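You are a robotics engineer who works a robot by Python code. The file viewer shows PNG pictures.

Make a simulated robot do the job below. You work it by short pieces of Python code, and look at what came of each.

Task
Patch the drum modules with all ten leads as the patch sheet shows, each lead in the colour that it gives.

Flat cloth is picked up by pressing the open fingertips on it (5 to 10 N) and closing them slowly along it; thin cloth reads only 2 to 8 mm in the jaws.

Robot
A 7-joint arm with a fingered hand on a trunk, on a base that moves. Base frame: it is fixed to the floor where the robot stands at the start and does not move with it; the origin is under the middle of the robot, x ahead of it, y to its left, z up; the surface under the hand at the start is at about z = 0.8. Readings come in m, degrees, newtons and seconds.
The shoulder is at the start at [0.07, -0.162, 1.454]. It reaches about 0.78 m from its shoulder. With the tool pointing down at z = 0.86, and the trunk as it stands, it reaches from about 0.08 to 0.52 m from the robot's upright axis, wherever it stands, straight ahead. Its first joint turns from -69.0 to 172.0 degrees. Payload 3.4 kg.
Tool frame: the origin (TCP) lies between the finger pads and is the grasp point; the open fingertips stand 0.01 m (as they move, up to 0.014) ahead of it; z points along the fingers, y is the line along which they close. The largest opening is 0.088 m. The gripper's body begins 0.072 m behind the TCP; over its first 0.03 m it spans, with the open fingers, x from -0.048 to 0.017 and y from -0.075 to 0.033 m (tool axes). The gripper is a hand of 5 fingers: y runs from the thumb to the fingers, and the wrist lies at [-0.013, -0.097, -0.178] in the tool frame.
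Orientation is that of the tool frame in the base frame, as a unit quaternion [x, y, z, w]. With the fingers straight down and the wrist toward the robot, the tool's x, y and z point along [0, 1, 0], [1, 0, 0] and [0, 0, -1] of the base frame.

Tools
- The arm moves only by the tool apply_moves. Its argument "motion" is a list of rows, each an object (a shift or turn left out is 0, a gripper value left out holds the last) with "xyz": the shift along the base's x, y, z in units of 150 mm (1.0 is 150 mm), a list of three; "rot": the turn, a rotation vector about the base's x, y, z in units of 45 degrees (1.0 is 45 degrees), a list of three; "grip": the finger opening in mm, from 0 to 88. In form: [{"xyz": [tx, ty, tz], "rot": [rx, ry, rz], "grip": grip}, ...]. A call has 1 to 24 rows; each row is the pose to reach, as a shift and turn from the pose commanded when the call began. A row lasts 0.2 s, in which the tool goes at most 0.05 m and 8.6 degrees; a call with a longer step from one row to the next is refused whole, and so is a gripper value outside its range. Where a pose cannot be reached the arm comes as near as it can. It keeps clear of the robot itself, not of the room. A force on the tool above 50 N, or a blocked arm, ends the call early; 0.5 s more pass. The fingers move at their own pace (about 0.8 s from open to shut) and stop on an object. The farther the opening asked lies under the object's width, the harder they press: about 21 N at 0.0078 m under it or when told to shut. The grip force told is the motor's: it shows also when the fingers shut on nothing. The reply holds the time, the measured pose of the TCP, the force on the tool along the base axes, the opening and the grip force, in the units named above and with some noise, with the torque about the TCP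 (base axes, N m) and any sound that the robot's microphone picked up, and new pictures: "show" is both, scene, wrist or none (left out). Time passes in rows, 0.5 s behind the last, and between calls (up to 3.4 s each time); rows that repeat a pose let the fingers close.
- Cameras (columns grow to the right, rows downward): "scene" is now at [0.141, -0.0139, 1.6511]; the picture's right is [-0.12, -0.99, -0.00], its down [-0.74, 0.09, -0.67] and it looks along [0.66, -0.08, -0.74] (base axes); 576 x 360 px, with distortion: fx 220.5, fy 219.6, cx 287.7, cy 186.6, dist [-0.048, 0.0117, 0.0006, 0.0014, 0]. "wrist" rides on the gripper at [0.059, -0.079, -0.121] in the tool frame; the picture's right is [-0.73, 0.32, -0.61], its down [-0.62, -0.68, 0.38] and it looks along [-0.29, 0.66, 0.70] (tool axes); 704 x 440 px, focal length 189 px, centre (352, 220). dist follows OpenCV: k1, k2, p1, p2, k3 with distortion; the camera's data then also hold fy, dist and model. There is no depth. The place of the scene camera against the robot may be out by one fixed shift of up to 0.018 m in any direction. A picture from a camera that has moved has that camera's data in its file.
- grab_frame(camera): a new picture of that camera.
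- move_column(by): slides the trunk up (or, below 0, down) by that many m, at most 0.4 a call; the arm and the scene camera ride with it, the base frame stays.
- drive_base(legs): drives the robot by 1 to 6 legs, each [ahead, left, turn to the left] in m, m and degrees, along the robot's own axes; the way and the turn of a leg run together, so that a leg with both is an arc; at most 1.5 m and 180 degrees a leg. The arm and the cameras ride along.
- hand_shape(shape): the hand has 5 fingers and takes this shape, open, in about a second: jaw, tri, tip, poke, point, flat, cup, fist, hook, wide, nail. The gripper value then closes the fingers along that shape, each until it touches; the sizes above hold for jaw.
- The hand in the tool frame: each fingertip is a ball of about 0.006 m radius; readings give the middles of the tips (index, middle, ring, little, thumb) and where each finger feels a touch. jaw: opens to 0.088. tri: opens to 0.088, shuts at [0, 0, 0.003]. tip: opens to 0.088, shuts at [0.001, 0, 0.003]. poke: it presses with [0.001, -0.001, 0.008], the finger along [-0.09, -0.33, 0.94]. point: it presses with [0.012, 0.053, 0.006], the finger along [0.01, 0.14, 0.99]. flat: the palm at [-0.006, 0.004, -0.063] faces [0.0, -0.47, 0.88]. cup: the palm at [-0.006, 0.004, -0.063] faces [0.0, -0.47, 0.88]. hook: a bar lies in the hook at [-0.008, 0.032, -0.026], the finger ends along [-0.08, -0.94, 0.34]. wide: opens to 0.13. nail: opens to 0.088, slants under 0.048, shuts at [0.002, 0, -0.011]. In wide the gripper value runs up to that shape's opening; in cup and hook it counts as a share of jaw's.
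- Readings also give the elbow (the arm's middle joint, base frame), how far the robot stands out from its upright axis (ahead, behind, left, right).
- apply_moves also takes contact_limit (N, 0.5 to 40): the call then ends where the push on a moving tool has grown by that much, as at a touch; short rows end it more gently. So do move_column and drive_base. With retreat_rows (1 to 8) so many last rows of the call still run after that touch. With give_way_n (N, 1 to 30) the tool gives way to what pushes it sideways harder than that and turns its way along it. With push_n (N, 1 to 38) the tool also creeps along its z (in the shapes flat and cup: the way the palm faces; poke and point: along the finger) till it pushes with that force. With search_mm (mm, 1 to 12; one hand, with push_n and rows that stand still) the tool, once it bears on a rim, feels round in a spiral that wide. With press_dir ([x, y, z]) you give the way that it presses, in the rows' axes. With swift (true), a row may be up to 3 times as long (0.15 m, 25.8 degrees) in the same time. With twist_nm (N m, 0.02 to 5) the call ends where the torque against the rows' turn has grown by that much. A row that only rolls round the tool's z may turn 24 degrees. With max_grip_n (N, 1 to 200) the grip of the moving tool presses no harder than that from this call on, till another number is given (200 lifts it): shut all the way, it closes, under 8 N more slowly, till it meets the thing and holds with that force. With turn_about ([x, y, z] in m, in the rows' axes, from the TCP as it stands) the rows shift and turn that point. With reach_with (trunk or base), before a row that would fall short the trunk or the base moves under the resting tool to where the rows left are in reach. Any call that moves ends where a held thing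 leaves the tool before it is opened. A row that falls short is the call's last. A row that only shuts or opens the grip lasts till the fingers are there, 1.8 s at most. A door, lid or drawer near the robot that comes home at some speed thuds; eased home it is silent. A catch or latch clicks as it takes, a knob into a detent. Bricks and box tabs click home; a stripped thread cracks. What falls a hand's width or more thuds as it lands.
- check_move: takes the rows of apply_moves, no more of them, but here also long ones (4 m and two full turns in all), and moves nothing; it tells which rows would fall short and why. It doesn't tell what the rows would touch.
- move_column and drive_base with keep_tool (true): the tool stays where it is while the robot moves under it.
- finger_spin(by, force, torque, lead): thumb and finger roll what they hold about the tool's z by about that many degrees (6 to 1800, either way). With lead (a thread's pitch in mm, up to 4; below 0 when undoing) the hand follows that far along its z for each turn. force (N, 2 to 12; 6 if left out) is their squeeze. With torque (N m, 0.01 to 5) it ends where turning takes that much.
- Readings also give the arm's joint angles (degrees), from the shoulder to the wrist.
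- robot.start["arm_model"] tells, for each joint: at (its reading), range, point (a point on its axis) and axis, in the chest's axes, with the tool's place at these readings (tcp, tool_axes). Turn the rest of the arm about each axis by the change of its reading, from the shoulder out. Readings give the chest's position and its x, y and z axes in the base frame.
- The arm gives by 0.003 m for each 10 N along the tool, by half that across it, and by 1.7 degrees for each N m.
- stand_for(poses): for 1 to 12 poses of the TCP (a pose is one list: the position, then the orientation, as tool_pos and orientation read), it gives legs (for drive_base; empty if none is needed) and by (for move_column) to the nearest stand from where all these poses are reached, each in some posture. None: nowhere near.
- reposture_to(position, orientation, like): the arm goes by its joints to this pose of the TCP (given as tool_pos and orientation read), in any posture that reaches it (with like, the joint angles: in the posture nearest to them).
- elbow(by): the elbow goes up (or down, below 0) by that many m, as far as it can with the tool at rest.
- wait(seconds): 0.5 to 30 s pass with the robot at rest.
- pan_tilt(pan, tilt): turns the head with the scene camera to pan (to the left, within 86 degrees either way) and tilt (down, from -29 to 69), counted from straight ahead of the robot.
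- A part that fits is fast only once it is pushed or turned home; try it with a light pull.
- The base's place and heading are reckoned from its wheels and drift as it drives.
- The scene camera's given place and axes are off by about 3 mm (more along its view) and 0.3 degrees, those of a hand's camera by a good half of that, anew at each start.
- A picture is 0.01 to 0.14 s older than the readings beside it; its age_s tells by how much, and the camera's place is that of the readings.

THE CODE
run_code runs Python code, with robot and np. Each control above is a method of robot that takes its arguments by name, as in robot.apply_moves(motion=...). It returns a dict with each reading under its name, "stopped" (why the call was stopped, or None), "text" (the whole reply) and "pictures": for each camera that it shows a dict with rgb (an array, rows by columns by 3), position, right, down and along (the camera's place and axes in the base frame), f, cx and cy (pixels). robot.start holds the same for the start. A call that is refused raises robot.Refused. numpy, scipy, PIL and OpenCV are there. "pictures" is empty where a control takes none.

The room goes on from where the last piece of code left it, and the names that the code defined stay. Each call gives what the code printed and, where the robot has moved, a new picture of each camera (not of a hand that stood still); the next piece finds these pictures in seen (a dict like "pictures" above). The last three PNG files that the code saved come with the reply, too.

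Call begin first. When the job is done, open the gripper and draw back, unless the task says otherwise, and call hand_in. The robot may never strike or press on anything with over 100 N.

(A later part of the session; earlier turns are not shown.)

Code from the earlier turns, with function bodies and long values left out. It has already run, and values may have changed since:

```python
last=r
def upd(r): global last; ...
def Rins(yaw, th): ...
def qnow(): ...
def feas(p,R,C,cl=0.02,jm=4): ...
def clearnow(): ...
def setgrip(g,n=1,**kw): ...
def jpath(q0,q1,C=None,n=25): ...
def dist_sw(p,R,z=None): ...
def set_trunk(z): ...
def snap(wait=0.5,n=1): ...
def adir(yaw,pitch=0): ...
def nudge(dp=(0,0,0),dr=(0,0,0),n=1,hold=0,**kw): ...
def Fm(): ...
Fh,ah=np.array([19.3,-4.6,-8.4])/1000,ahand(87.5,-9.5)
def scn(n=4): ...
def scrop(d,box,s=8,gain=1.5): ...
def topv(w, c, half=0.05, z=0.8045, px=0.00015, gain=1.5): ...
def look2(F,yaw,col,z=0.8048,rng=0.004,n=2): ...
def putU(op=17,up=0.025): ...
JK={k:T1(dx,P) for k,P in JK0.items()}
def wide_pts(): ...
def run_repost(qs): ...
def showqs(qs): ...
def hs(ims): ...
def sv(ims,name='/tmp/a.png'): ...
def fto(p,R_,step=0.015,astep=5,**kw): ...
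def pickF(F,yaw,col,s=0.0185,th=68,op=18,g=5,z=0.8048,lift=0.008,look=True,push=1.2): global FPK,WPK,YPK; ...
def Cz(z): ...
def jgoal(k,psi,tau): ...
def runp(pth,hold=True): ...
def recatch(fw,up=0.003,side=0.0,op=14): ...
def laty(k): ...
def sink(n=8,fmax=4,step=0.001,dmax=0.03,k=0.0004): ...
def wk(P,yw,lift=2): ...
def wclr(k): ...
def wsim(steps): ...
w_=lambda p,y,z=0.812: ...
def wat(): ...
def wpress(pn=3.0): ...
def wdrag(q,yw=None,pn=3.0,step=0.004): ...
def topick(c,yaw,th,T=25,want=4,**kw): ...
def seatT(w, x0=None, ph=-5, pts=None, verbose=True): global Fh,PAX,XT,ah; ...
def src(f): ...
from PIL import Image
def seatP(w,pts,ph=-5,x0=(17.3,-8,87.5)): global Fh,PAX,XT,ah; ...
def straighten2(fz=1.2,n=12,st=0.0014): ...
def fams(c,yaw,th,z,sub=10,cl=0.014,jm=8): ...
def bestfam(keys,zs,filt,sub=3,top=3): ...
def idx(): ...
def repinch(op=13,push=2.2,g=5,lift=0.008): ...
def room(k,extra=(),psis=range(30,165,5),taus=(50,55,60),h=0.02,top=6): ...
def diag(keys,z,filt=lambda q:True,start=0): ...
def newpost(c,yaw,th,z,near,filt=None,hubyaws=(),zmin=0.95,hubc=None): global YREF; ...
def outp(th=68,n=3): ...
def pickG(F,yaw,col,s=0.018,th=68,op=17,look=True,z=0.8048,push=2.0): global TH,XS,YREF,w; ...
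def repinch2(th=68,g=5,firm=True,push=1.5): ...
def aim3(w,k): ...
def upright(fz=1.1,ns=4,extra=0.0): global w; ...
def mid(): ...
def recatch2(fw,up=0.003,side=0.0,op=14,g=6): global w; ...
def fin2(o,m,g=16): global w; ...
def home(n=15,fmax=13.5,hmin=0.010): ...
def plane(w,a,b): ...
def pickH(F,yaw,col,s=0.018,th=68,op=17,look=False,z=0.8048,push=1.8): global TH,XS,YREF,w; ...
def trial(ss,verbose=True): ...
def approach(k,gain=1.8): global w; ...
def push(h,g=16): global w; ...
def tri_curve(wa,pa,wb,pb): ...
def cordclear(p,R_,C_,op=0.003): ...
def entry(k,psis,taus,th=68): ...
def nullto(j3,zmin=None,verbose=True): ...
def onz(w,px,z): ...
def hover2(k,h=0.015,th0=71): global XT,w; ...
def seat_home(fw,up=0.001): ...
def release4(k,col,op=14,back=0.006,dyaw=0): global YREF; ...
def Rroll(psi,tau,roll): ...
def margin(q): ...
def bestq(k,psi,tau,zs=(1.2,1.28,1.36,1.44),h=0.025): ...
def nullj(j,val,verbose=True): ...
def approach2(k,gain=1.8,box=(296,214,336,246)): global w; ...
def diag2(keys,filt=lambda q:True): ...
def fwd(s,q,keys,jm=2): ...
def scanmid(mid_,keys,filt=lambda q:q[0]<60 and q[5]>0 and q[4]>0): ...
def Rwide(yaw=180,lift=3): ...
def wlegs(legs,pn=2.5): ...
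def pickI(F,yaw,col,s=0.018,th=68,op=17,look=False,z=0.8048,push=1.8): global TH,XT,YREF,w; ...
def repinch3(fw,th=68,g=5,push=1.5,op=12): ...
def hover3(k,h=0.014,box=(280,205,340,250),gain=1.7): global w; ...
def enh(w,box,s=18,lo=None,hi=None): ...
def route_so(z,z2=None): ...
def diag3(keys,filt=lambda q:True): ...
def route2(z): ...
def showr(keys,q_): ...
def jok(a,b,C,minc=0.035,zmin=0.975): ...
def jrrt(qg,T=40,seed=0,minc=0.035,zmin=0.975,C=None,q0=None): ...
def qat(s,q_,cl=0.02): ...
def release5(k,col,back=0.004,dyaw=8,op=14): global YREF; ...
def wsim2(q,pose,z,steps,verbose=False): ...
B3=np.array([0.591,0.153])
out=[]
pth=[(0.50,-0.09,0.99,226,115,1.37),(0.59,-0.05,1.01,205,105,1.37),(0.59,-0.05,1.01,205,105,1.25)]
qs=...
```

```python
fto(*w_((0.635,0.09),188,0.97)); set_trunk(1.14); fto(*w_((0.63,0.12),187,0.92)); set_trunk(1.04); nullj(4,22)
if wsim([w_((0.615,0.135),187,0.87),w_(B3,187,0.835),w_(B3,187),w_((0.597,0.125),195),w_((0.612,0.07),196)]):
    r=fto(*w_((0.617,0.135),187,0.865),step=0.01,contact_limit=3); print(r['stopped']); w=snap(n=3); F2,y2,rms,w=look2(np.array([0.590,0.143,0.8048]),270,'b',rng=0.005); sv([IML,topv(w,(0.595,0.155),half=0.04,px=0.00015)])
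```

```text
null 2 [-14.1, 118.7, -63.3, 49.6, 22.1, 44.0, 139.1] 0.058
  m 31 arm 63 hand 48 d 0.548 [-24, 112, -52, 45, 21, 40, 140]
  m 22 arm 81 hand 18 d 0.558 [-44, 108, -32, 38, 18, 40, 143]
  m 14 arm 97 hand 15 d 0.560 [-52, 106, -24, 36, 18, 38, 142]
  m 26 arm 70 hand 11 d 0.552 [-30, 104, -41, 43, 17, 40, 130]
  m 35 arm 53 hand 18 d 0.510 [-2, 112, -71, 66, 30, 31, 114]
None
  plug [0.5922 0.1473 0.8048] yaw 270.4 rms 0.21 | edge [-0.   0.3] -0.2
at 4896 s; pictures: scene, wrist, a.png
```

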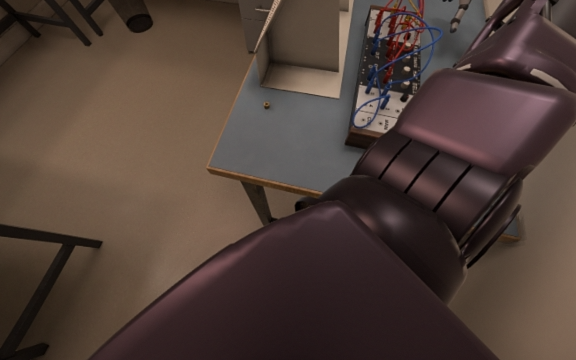

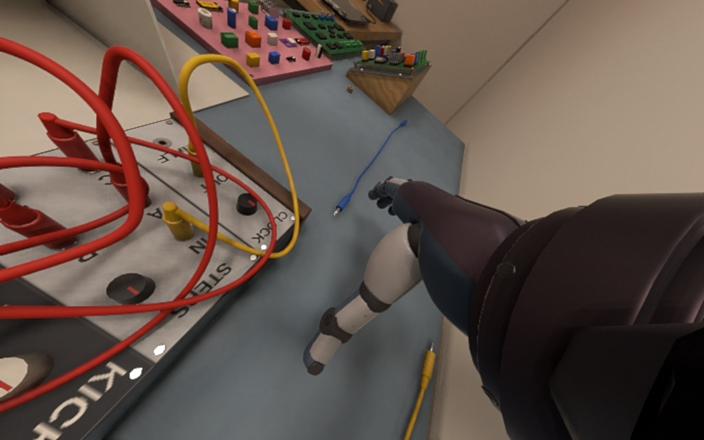

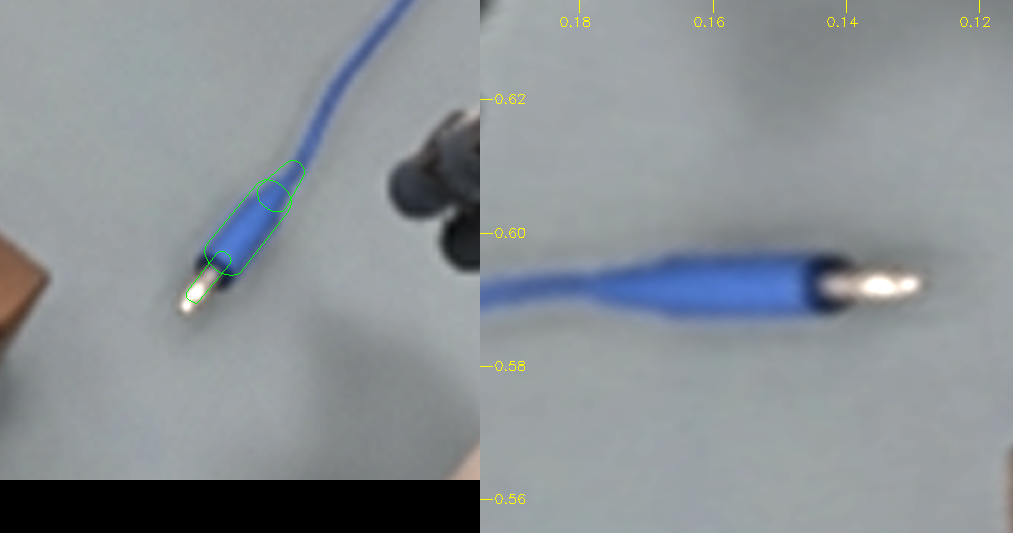

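```python
B3=np.array([0.593,0.157]); ims=[]
r=fto(*w_(B3,186,0.845),step=0.008,contact_limit=2.5); print(r['stopped'])
if not r['stopped']: r=fto(*w_(B3,186,0.826),step=0.006,contact_limit=2.5); print(r['stopped'],last['joint angles'],wat(),Fm())
if not r['stopped']:
    wpress(2.5); w=snap(n=1); ims.append(scrop(w,(335,160,425,250),s=3)); ok=wlegs([(0.02,280),(0.025,284)]); sv(ims)
```

```text
None
None [-47.4, 108.2, -29.8, 36.5, 18.4, 39.2, 144.6] [0.5945 0.1569 0.8254] [0.3 0.9 0.5]
  touch [0.5935 0.1568 0.8109] [-0.6  0.6  1.6]
  drag [0.5958 0.1373 0.8114] [-0.6  0.6  1.8] [-34.9, 106.4, -38.1, 43.9, 18.6, 36.1, 135.8] 0.085
  drag [0.6011 0.1132 0.8111] [0.7 0.2 2.5] [-19.5, 107.7, -53.2, 51.8, 22.8, 35.5, 126.3] 0.069
at 4909 s; pictures: scene, wrist, a.png
```

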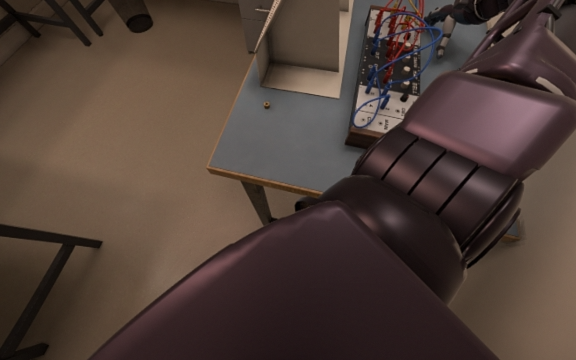

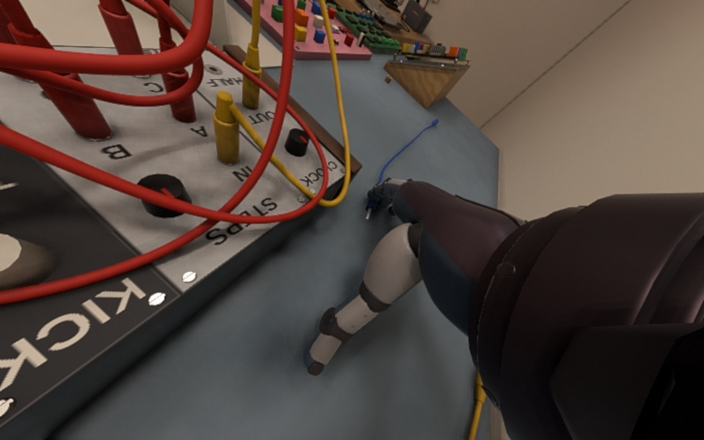

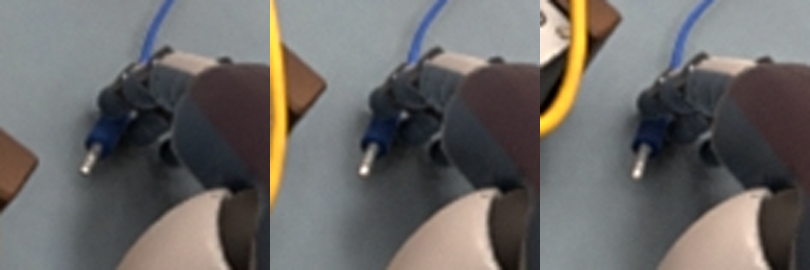

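```python
print(wsim([w_((0.612,0.075),196),w_((0.625,0.03),196),1.24,w_((0.645,-0.04),194),w_((0.66,-0.12),188),w_((0.668,-0.20),184)]))
ims=[]; ok=wlegs([(0.04,286),(0.045,286)]); nudge([0,0,0.02],n=3); w=snap(n=3); sv(ims+[scrop(w,(335,160,425,250),s=3)]); Image.fromarray(topv(w,wat()[:2],half=0.03,px=0.0001)).save('/tmp/b.png')
```

```text
m 36 arm 53 hand 18 d 0.515 [-4, 111, -69, 64, 29, 32, 115]
  m 30 arm 40 hand 31 d 0.481 [9, 117, -82, 77, 36, 27, 104]
  m 30 arm 40 hand 31 d 0.544 [19, 83, -101, 48, 55, 30, 85]
  m 46 arm 25 hand 22 d 0.498 [11, 91, -101, 71, 88, 32, 52]
  m 37 arm 25 hand 23 d 0.441 [7, 94, -107, 91, 113, 44, 29]
  m 22 arm 26 hand 26 d 0.396 [2, 92, -113, 104, 123, 59, 19]
True
  drag [0.612  0.0714 0.8113] [0.5 0.8 1.7] [-2.8, 112.3, -70.5, 65.5, 30.8, 31.7, 113.5] 0.052
  drag [0.6246 0.0291 0.8108] [-0.3  0.5  1.5] [9.4, 117.5, -82.1, 78.4, 35.9, 27.1, 103.0] 0.040
at 4918 s; pictures: scene, wrist, a.png, b.png
```

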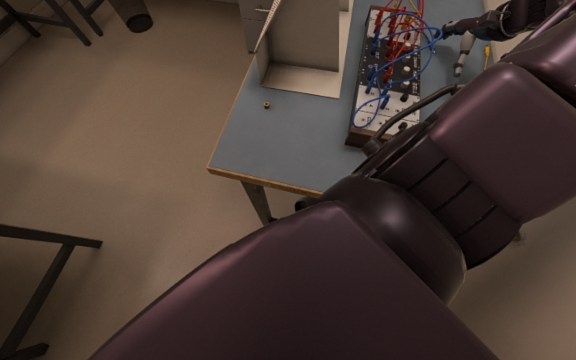

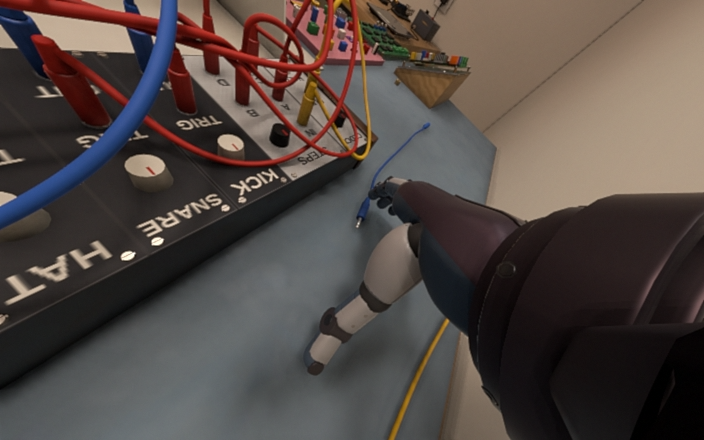

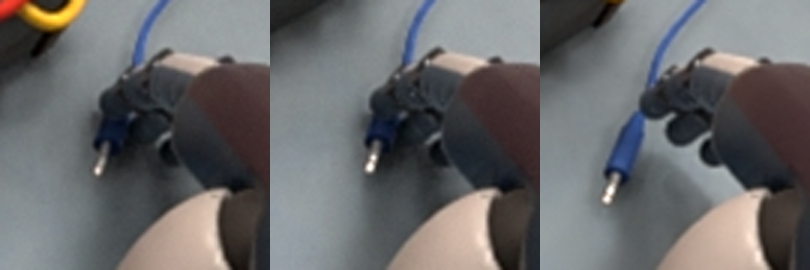

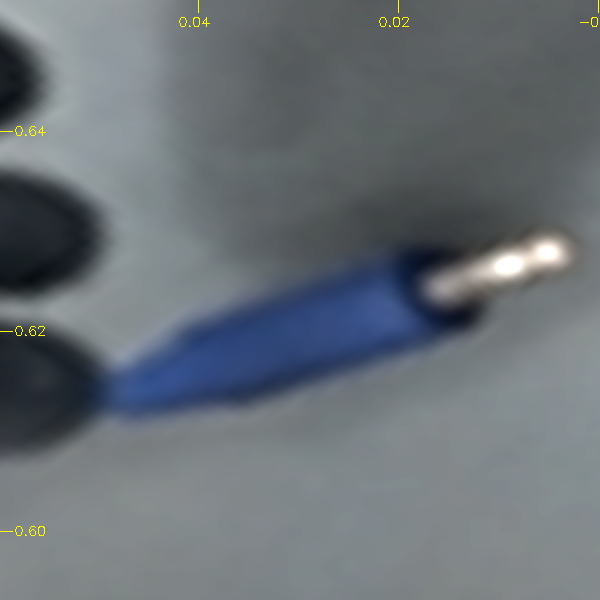

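```python
d=scn(); i0=scrop(d,(340,0,520,140),s=5); set_trunk(1.24); d=scn(); sv([i0,scrop(d,(320,30,480,170),s=5)]); print(last['joint angles'],wat())
```

```text
[16.4, 86.9, -95.2, 53.5, 51.9, 27.3, 85.3] [0.6232 0.03   0.8283]
at 4922 s; pictures: scene, wrist, a.png
```

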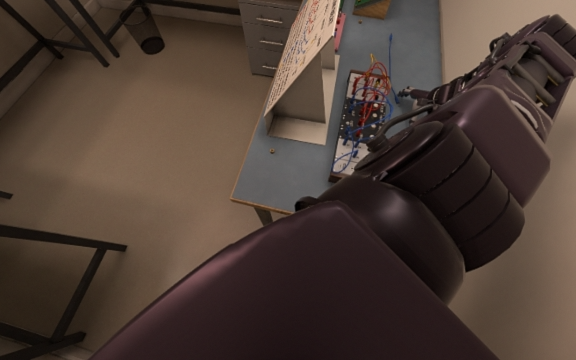

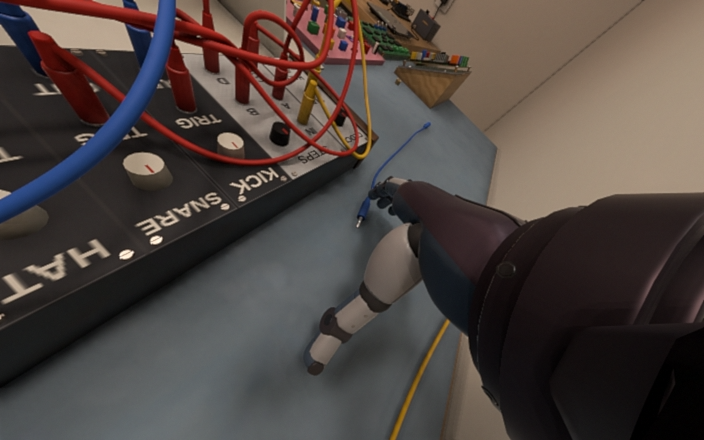

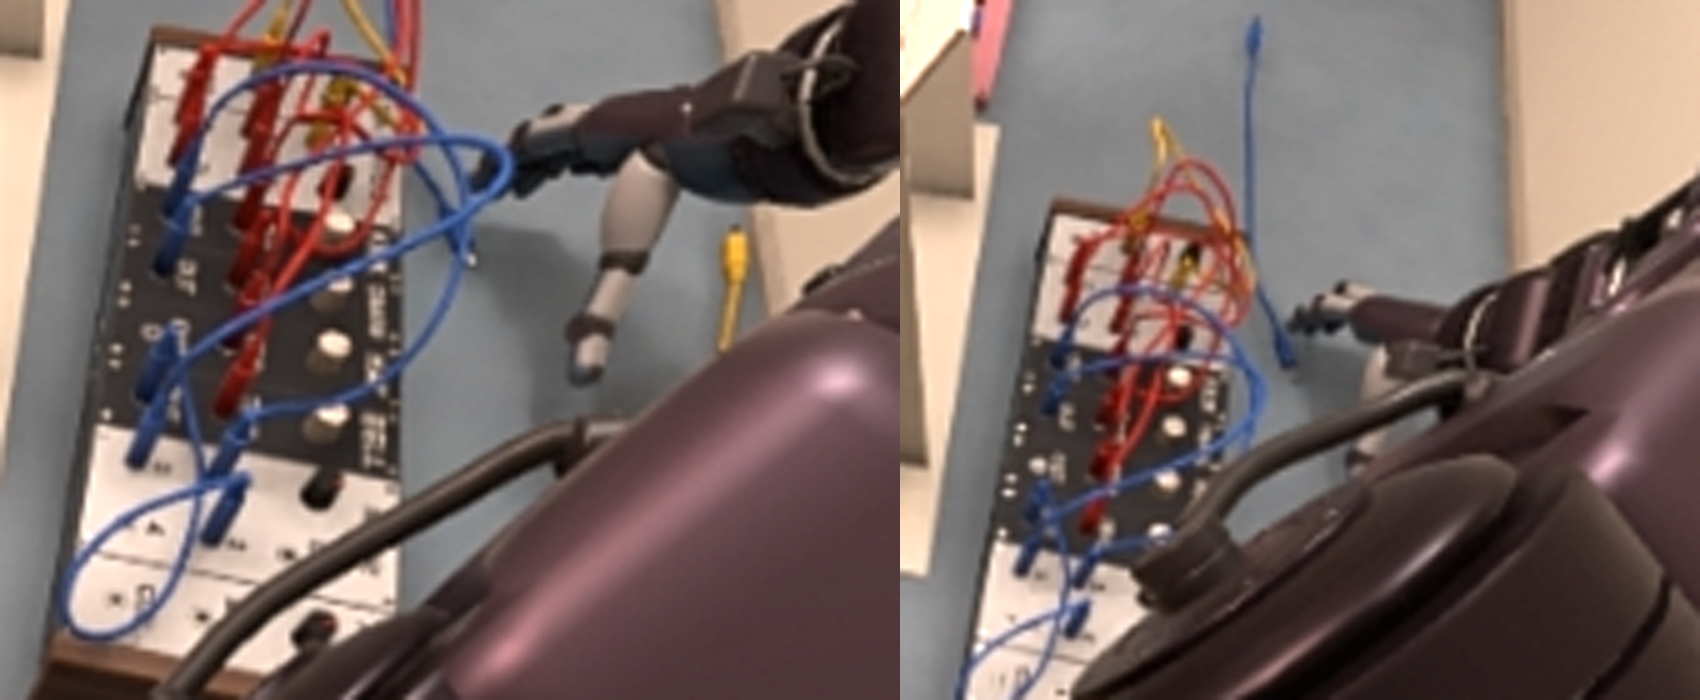

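```python
B1=np.array([0.6203,0.0315])
print(wsim([w_(B1,196),w_((0.64,-0.036),195),w_((0.654,-0.095),190),w_((0.663,-0.155),186),w_((0.666,-0.195),184)]))
fto(*w_(B1,196,0.826),step=0.008); wpress(2.5); ims=[]
ok=wlegs([(0.07,285),(0.06,280),(0.06,276),(0.04,274)]); nudge([0,0,0.02],n=3); w=snap(n=3); sv(ims+[scrop(w,(335,160,425,250),s=3)]); Image.fromarray(hs([topv(w,wat()[:2],half=0.03,px=0.0001),topv(w,(0.63,0.0),half=0.2,px=0.00067)])).save('/tmp/b.png')
```

```text
m 46 arm 44 hand 26 d 0.544 [16, 83, -96, 48, 52, 28, 87]
  m 49 arm 27 hand 25 d 0.501 [6, 90, -96, 70, 86, 32, 54]
  m 41 arm 26 hand 24 d 0.459 [3, 94, -100, 85, 108, 40, 34]
  m 31 arm 27 hand 26 d 0.420 [0, 94, -104, 97, 119, 50, 24]
  m 23 arm 29 hand 28 d 0.399 [-2, 92, -107, 104, 123, 58, 20]
True
  touch [0.621  0.0325 0.8105] [ 0.1 -0.7  1. ]
  drag [ 0.6398 -0.0344  0.81  ] [0.3 0.4 3.6] [5.1, 90.4, -95.3, 70.7, 88.8, 32.6, 50.8] 0.027
  drag [ 0.6516 -0.0942  0.8113] [-0.5  1.1  1.5] [1.5, 93.4, -99.1, 86.0, 108.6, 40.8, 33.0] 0.026
  drag [ 0.6614 -0.152   0.8109] [-0.6  0.6  3.1] [-1.9, 93.6, -102.6, 98.3, 120.4, 51.3, 22.5] 0.030
  drag [ 0.6645 -0.1934  0.8079] [-0.4  0.5  1.3] [-4.3, 91.3, -104.9, 103.4, 123.7, 59.3, 18.8] 0.030
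at 4947 s; pictures: scene, wrist, a.png, b.png
```

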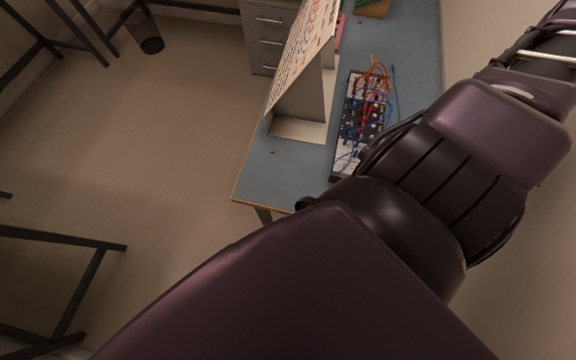

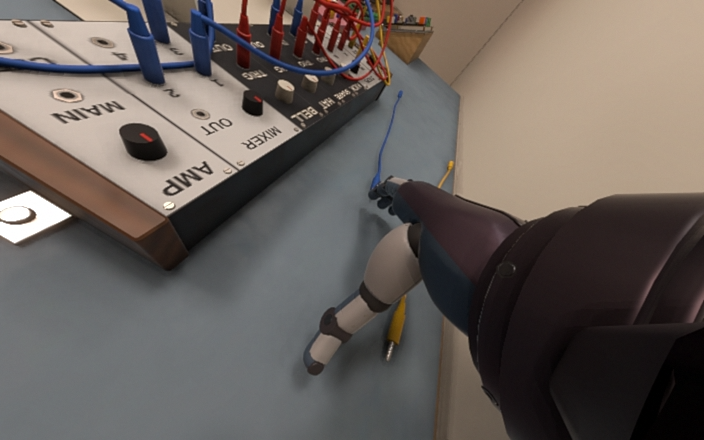

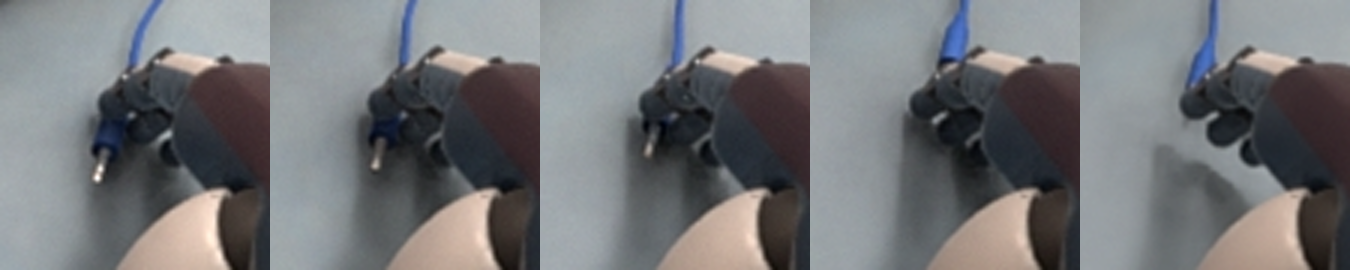

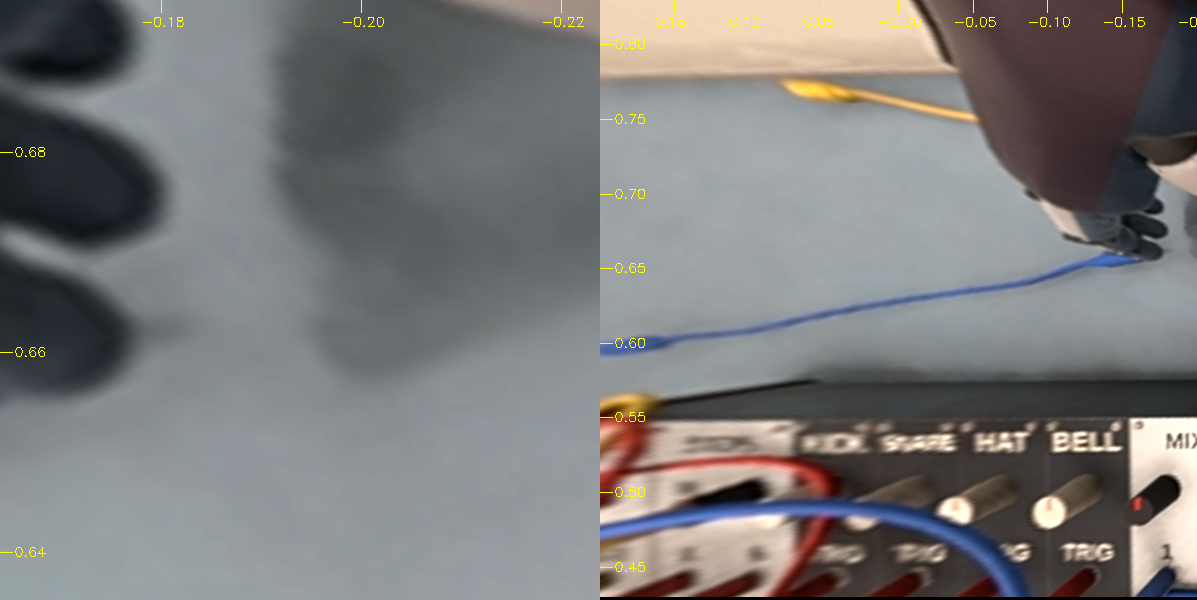

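```python
fto(*w_((0.657,-0.135),190,0.835)); nullj(2,-85); set_trunk(1.36); w=snap(n=3); sv([topv(w,(0.657,-0.15),half=0.03,px=0.0001)]); print(last['joint angles'],clearnow())
print(wsim([w_((0.657,-0.147),191),w_((0.665,-0.2),186),w_((0.668,-0.26),183),w_((0.668,-0.31),182)]))
```

```text
null 1 [-2.4, 98.5, -100.2, 98.4, 114.2, 47.3, 25.1] 0.026
[-5.3, 76.2, -96.1, 72.9, 114.6, 44.6, 28.7] 0.026635438070037695
  m 36 arm 21 hand 18 d 0.510 [-6, 71, -97, 66, 112, 45, 32]
  m 28 arm 22 hand 24 d 0.483 [-10, 71, -96, 77, 123, 53, 23]
  m 18 arm 27 hand 29 d 0.462 [-14, 68, -97, 84, 128, 63, 17]
  m 11 arm 32 hand 32 d 0.450 [-19, 64, -96, 88, 129, 70, 13]
True
at 4952 s; pictures: scene, wrist, a.png
```

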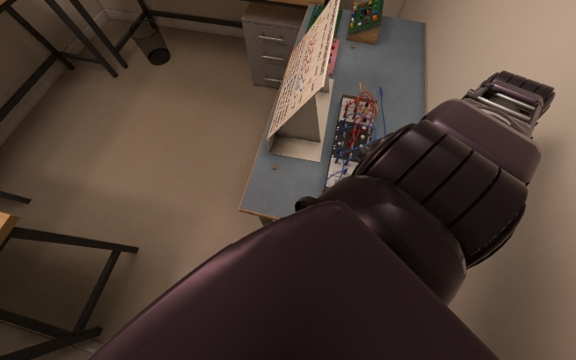

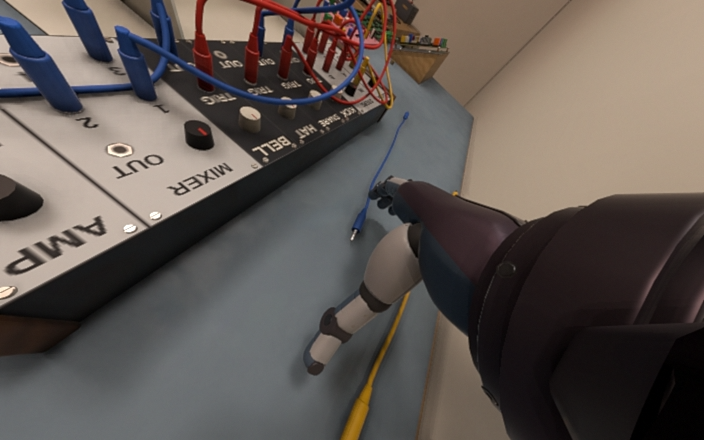

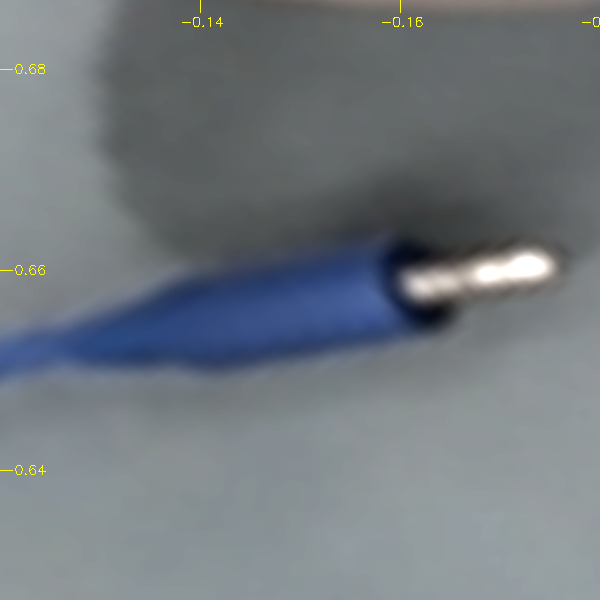

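```python
B1=np.array([0.6565,-0.1455])
fto(*w_(B1,190,0.826),step=0.008); wpress(2.5); ims=[]
ok=wlegs([(0.05,278),(0.05,275),(0.045,273)],pn=3.0); nudge([0,0,0.02],n=3); fto(*w_(wat()[:2]+[-0.003,0.03],183,0.84)); w=snap(n=3); sv(ims+[scrop(w,(335,160,425,250),s=3)]); Image.fromarray(hs([topv(w,wat()[:2]+[0,-0.02],half=0.045,px=0.00015),topv(w,(0.63,-0.05),half=0.2,px=0.00067)])).save('/tmp/b.png')
```

```text
touch [ 0.6571 -0.1458  0.8111] [-0.5 -0.3  1.5]
  drag [ 0.664  -0.195   0.8099] [0.4 1.1 3.5] [-11.3, 70.3, -95.5, 74.3, 119.6, 52.8, 23.9] 0.021
  drag [ 0.6707 -0.2436  0.8113] [0.  1.1 3.1] [-15.4, 68.6, -95.1, 81.5, 125.2, 60.4, 18.5] 0.023
  drag [ 0.6747 -0.288   0.8103] [-0.1  0.9  4.4] [-18.8, 65.5, -94.7, 85.5, 127.9, 67.1, 14.8] 0.025
at 4973 s; pictures: scene, wrist, a.png, b.png
```

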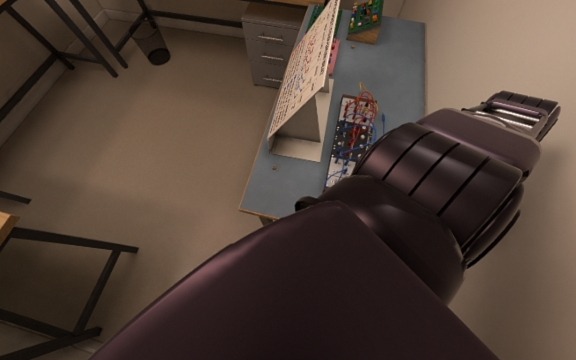

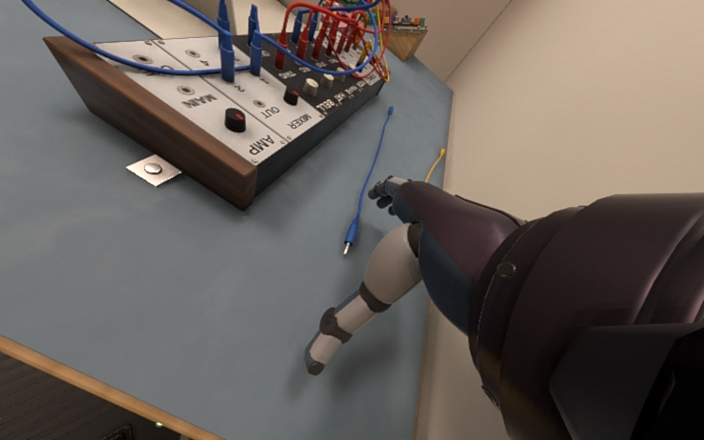

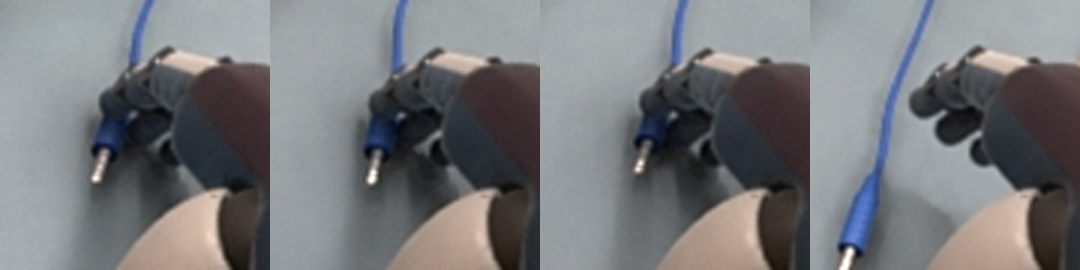

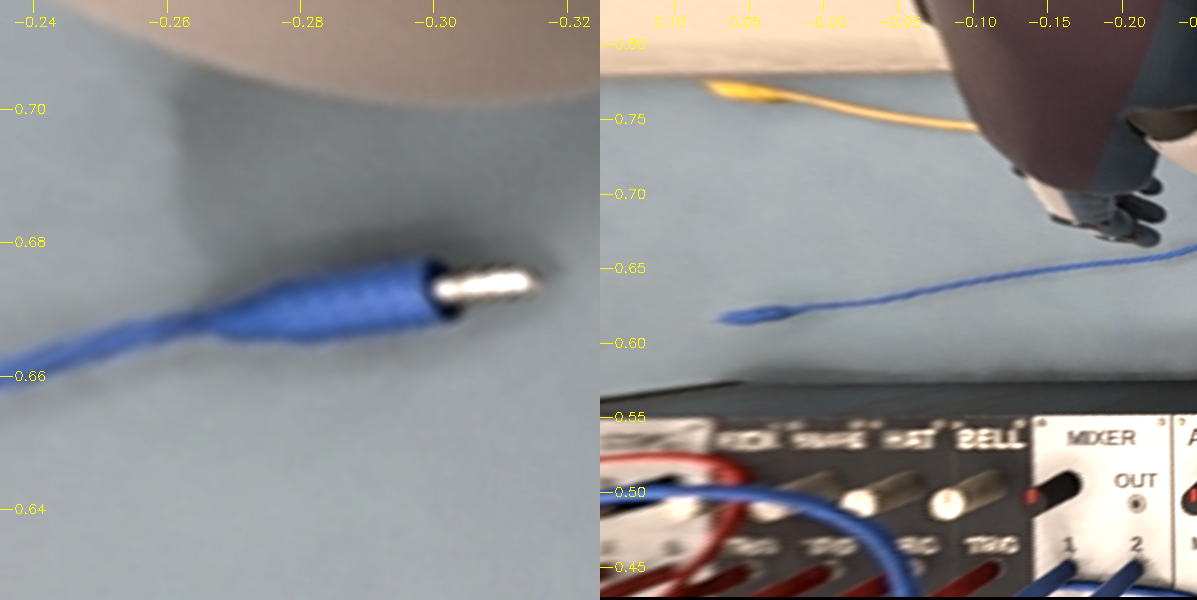

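```python
fto(*w_((0.64,-0.22),186,0.90)); upd(robot.hand_shape(shape='nail')); setgrip(22); YREF=186
c=np.array([0.673,-0.302,0.8048])-adir(278)*0.017
for z in (1.3,):
    pth=[(0.61,-0.28,0.94,215,78,1.36),(0.61,-0.28,0.94,250,75,1.36),(0.61,-0.28,0.94,250,75,z),(0.64,-0.28,0.89,290,72,z),np.r_[c+[-0.004,0.01,0.026],296,70,z],np.r_[c+[0,0,0.002],296,70,z],(0.678,-0.35,0.815,302,70,z),(0.676,-0.412,0.815,302,70,z),(0.635,-0.42,0.817,285,72,z),(0.60,-0.425,0.817,255,72,z),(0.60,-0.425,0.817,255,72,1.44),(0.575,-0.42,0.815,238,68,1.44)]
    print(trial(pth))
entry('M4',[40,45,50,55],[52,56,60],th=78)
```

```text
[0.61, -0.28, 0.94, 215.0, 78.0, 1.36] m 18 arm 42 hand 40 wall [-15, 94, -91, 103, 100, 55, 10]
    [0.61, -0.28, 0.94, 250.0, 75.0, 1.36] m 27 arm 28 hand 26 wall [-14, 94, -86, 88, 57, 50, 23]
    [0.61, -0.28, 0.94, 250.0, 75.0, 1.3] m 28 arm 29 hand 27 wall [-15, 105, -88, 98, 59, 53, 22]
    [0.64, -0.28, 0.89, 290.0, 72.0, 1.3] m 24 arm 27 hand 24 wall [-17, 93, -72, 75, 10, 57, 34]
    [0.667, -0.275, 0.831, 296.0, 70.0, 1.3] m 13 arm 19 hand 25 wall [-12, 77, -70, 51, -6, 68, 39]
    [0.671, -0.285, 0.807, 296.0, 70.0, 1.3] m 12 arm 15 hand 13 table [-11, 72, -70, 45, -7, 69, 38]
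    [0.678, -0.35, 0.815, 302.0, 70.0, 1.3] m 15 arm 10 hand 14 table [-20, 79, -71, 68, -3, 53, 28]
    [0.676, -0.412, 0.815, 302.0, 70.0, 1.3] m 30 arm 11 hand 17 wall [-27, 80, -71, 81, 5, 41, 19]
    [0.635, -0.42, 0.817, 285.0, 72.0, 1.3] m 33 arm 19 hand 21 table [-33, 81, -66, 89, 27, 38, 10]
    [0.6, -0.425, 0.817, 255.0, 72.0, 1.3] m 23 arm 36 hand 24 table [-43, 78, -60, 95, 62, 42, -1]
    [0.6, -0.425, 0.817, 255.0, 72.0, 1.44] m 26 arm 39 hand 24 table [-21, 49, -71, 49, 38, 47, 24]
    [0.575, -0.42, 0.815, 238.0, 68.0, 1.44] m 35 arm 42 hand 20 table [-23, 47, -65, 52, 48, 45, 29]
True
40 52: 4M3/18M3/12M3/12case | 56: 6M3/18M3/12M3/12case | 60: 8M3/18M3/12M3/12case
45 52: 5M2/18M2/13M2/12case | 56: 7M2/18M2/13M2/12case | 60: 9M2/18M2/13M2/12case
50 52: 3M2/16M2/11M2/12case | 56: 5M2/17M2/12M2/12case | 60: 7M2/17M2/12M2/12case
55 52: 1M2/14M2/9M2/11M2 | 56: 3M2/15M2/9M2/11M2 | 60: 5M2/15M2/10M2/11M2
at 4978 s; pictures: scene, wrist
```

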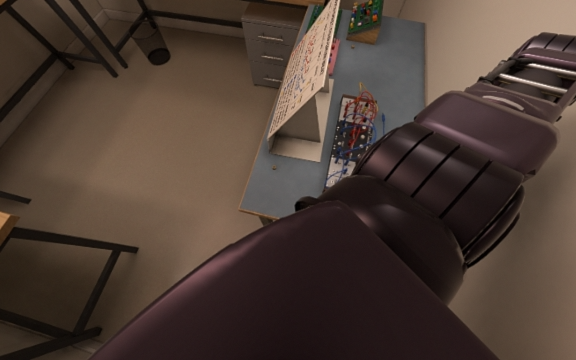

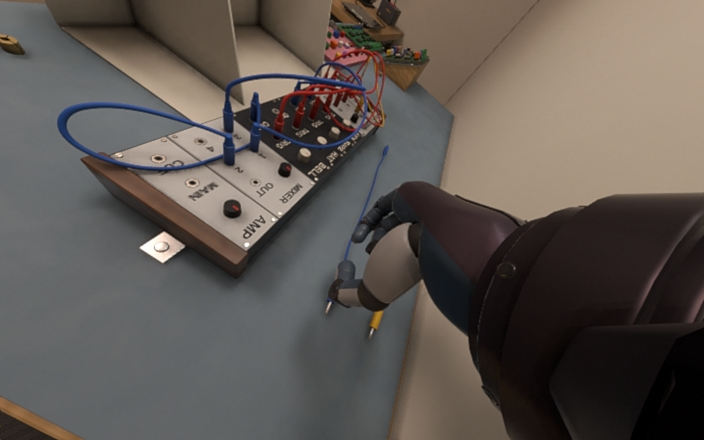

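```python
z=1.27
pth=[(0.605,-0.28,0.94,215,78,1.36),(0.605,-0.28,0.94,250,75,1.36),(0.605,-0.28,0.94,250,75,z),(0.64,-0.28,0.89,290,72,z),np.r_[c+[-0.005,0.012,0.026],297,68,z]]
if trial(pth,False):
    runp([np.array(x,float) for x in pth],hold=False); F2,y2,rms,w=look2(np.array([0.673,-0.302,0.8048]),278,'b',rng=0.005); sv([IML,topv(w,F2[:2],half=0.04,px=0.00015)])
```

```text
[0.6, -0.28, 0.94, 215.0, 78.0, 1.36] w 21.7 f 0.1 [-15, 95, -90, 105, 101, 54, 8] 0.049
   [0.6, -0.28, 0.94, 250.0, 75.0, 1.36] w 21.7 f 0.0 [-15, 94, -84, 90, 58, 49, 23] 0.034
   [0.6, -0.28, 0.94, 250.0, 75.0, 1.27] w 21.7 f 0.0 [-13, 110, -90, 104, 58, 54, 22] 0.034
   [0.64, -0.28, 0.89, 290.0, 72.0, 1.27] w 21.7 f 0.0 [-20, 99, -72, 81, 14, 58, 30] 0.040
   [0.67, -0.27, 0.83, 297.0, 68.0, 1.27] w 21.7 f 0.1 [-17, 84, -66, 60, -6, 66, 41] 0.025
  plug [ 0.6732 -0.3021  0.8048] yaw 280.6 rms 0.28 | edge [-0.1 -0.6] 0.0
at 4987 s; pictures: scene, wrist, a.png
```

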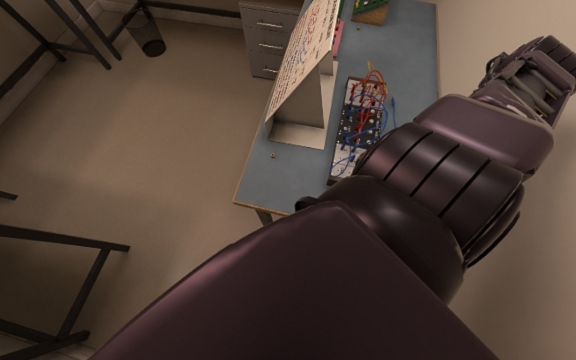

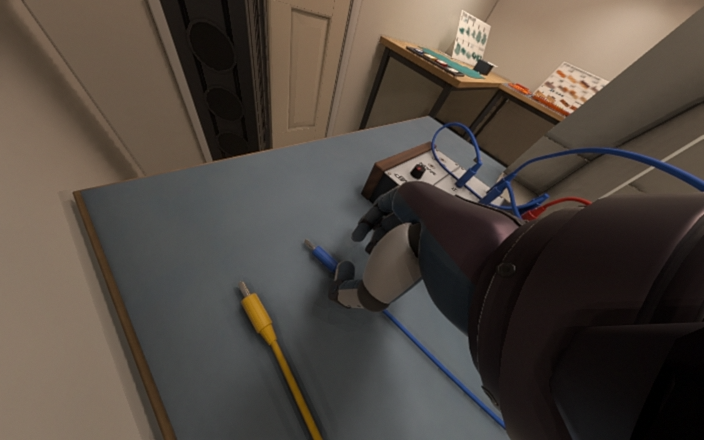

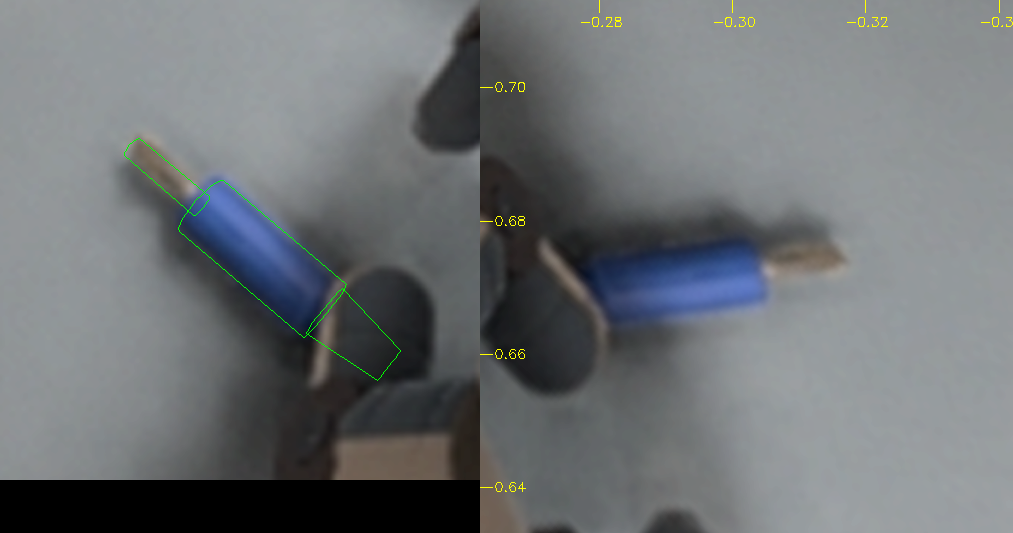

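```python
c=np.array([0.6728,-0.3035,0.8048])-adir(279)*0.016
pth=[np.r_[c+[0,0,0.002],296,68,z],(0.672,-0.35,0.815,302,68,z),(0.672,-0.415,0.815,302,68,z),(0.635,-0.422,0.817,285,70,z),(0.60,-0.425,0.817,255,70,z),(0.60,-0.425,0.817,255,70,1.44),(0.572,-0.422,0.815,238,68,1.44),(0.578,-0.412,0.815,238,68,1.44)]
if trial(pth):
    ok=pickF(c+adir(296)*0.018,296,'b',s=0.018,op=19,look=False,push=1.8); YREF=296; print(ok); ims=[]
    if ok:
        w=snap(n=2); XT=(17,-10,70); im=seatT(w); ok=runp([np.array(x,float) for x in pth[1:]])
        p_,R_=putU(op=19,up=0.016); Fg=p_+R_.apply(Fh); Fg[2]=0.8048; nudge(-adir(238)*0.010,n=2,hold=2); F2,y2,rms,w=look2(Fg,240,'b',rng=0.005); sv([IML,topv(w,F2[:2],half=0.04,px=0.00015)])
```

```text
[0.67, -0.288, 0.807, 296.0, 68.0, 1.27] m 14 arm 18 hand 12 table [-17, 78, -66, 55, -7, 67, 40]
    [0.672, -0.35, 0.815, 302.0, 68.0, 1.27] m 17 arm 18 hand 13 table [-24, 85, -68, 76, -2, 52, 30]
    [0.672, -0.415, 0.815, 302.0, 68.0, 1.27] m 31 arm 19 hand 20 table [-29, 86, -71, 88, 6, 40, 19]
    [0.635, -0.422, 0.817, 285.0, 70.0, 1.27] m 33 arm 25 hand 20 table [-33, 86, -69, 94, 31, 39, 9]
    [0.6, -0.425, 0.817, 255.0, 70.0, 1.27] m 27 arm 36 hand 23 table [-39, 84, -69, 101, 65, 46, -2]
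    [0.6, -0.425, 0.817, 255.0, 70.0, 1.44] m 29 arm 38 hand 23 table [-18, 49, -76, 46, 40, 50, 27]
    [0.572, -0.422, 0.815, 238.0, 68.0, 1.44] m 32 arm 41 hand 20 table [-22, 48, -68, 52, 51, 46, 27]
    [0.578, -0.412, 0.815, 238.0, 68.0, 1.44] m 34 arm 49 hand 17 case [-21, 48, -70, 49, 50, 47, 30]
  down -1.5  shut -1.7 w 7.0 f 3.1 Fz 0.6 sep 20.3 I[  2.5   7.8 -11.1] T[  1.8 -12.5 -11.8] t0[-0.1 -2.4  1.7] t4[-0.7  4.6  1.5]
  lift w 4.9 f 3.0 Fz -0.1 sep 17.6 I[  2.6   7.2 -10.6] T[  1.8 -10.4 -11.2] t0[ 0.5 -3.8  1.3] t4[-0.1  3.2  1.6]
True
  seat s 16.3 z -10.7 theta 71.2 ym -1.6 tip [31.1 -4.2 -0.9] n 41 rms 1.08
   [0.67, -0.35, 0.82, 302.0, 68.0, 1.27] w 4.4 f 3.4 [-24, 86, -69, 77, -2, 51, 30] 0.019
   [0.67, -0.42, 0.82, 302.0, 68.0, 1.27] w 4.3 f 3.4 [-29, 86, -71, 90, 6, 39, 19] 0.021
   [0.64, -0.42, 0.82, 285.0, 70.0, 1.27] w 4.3 f 3.1 [-33, 86, -70, 95, 32, 39, 7] 0.039
   [0.6, -0.42, 0.82, 255.0, 70.0, 1.27] w 4.3 f 3.0 [-38, 84, -68, 101, 65, 46, -1] 0.038
   [0.6, -0.42, 0.82, 255.0, 70.0, 1.44] w 4.2 f 3.1 [-18, 49, -77, 46, 40, 50, 27] 0.038
   [0.57, -0.42, 0.82, 238.0, 68.0, 1.44] w 4.2 f 2.6 [-22, 48, -68, 54, 52, 45, 26] 0.055
   [0.58, -0.41, 0.82, 238.0, 68.0, 1.44] w 4.2 f 3.5 [-22, 48, -69, 51, 51, 46, 29] 0.051
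  plug [ 0.5662 -0.4204  0.8048] yaw 228.9 rms 0.29 | edge [-0.5 -0.6] -1.5
at 5017 s; pictures: scene, wrist, a.png
```

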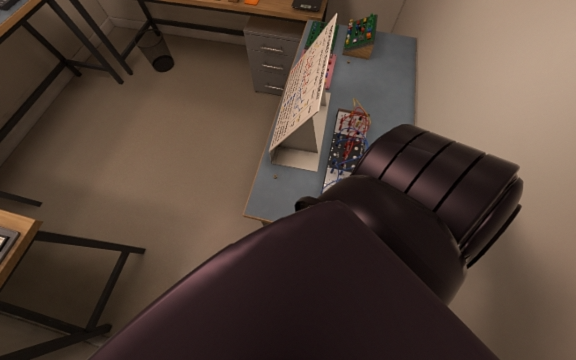

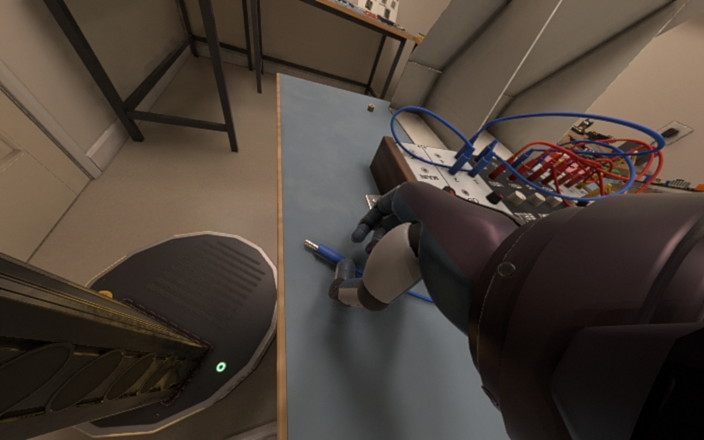

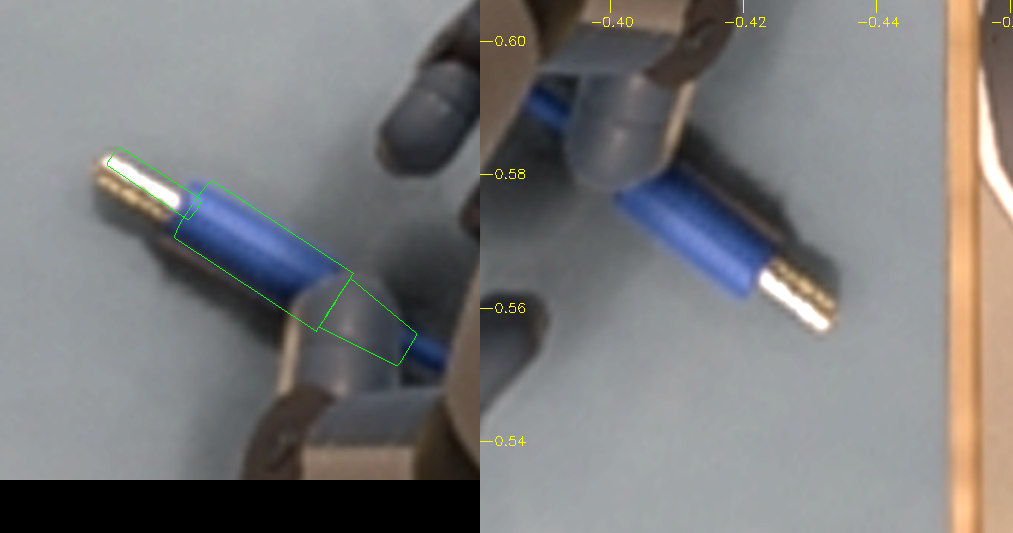

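```python
Fn=np.array([0.5656,-0.4222,0.8048]); c=Fn-adir(230)*0.018; z=1.44
runp([np.array(x,float) for x in [(0.59,-0.40,0.87,225,72,z),(0.60,-0.37,0.92,195,78,z)]],hold=False); w=snap(n=3); sv([topv(w,(0.64,-0.22),half=0.2,px=0.0005)])
k_='M4'; PSI_,TAU=46,56; R=Rins(PSI_,TAU); g,fin=jgoal(k_,PSI_,TAU)
def route4(z,h=0.94): return [np.r_[c+[0,0,0.002],230,67,z],(0.575,-0.405,0.885,236,76,z),(0.54,-0.365,h,248,98,z),(0.50,-0.30,0.95,250,118,z),(0.478,-0.265,0.935,242,133,z),np.r_[JK[k_]+[0.008,0.007,0.055],226,146,z],np.r_[fin[1],z]]
o=diag3(route4(1.44)); o=diag3(route4(1.40))
```

```text
[0.59, -0.4, 0.87, 225.0, 72.0, 1.44] w 19.8 f 0.1 [-39, 58, -53, 77, 73, 42, 9] 0.034
   elbow by -0.015 -> [0.6747, -0.3474, 1.2905]
   [0.6, -0.37, 0.92, 195.0, 78.0, 1.44] w 19.8 f 0.0 [-27, 70, -77, 99, 122, 64, -4] 0.054
  z 1.44 [163, 135, 100, 45, 64, 52, 31] m 2 [168, 144, 134, 77, 134, 75, -113]
  z 1.44 [-24, 44, -61, 45, 47, 47, 36] m 8 [-18, 30, -32, 77, 126, 68, -119]
at 5022 s; pictures: scene, wrist, a.png
```

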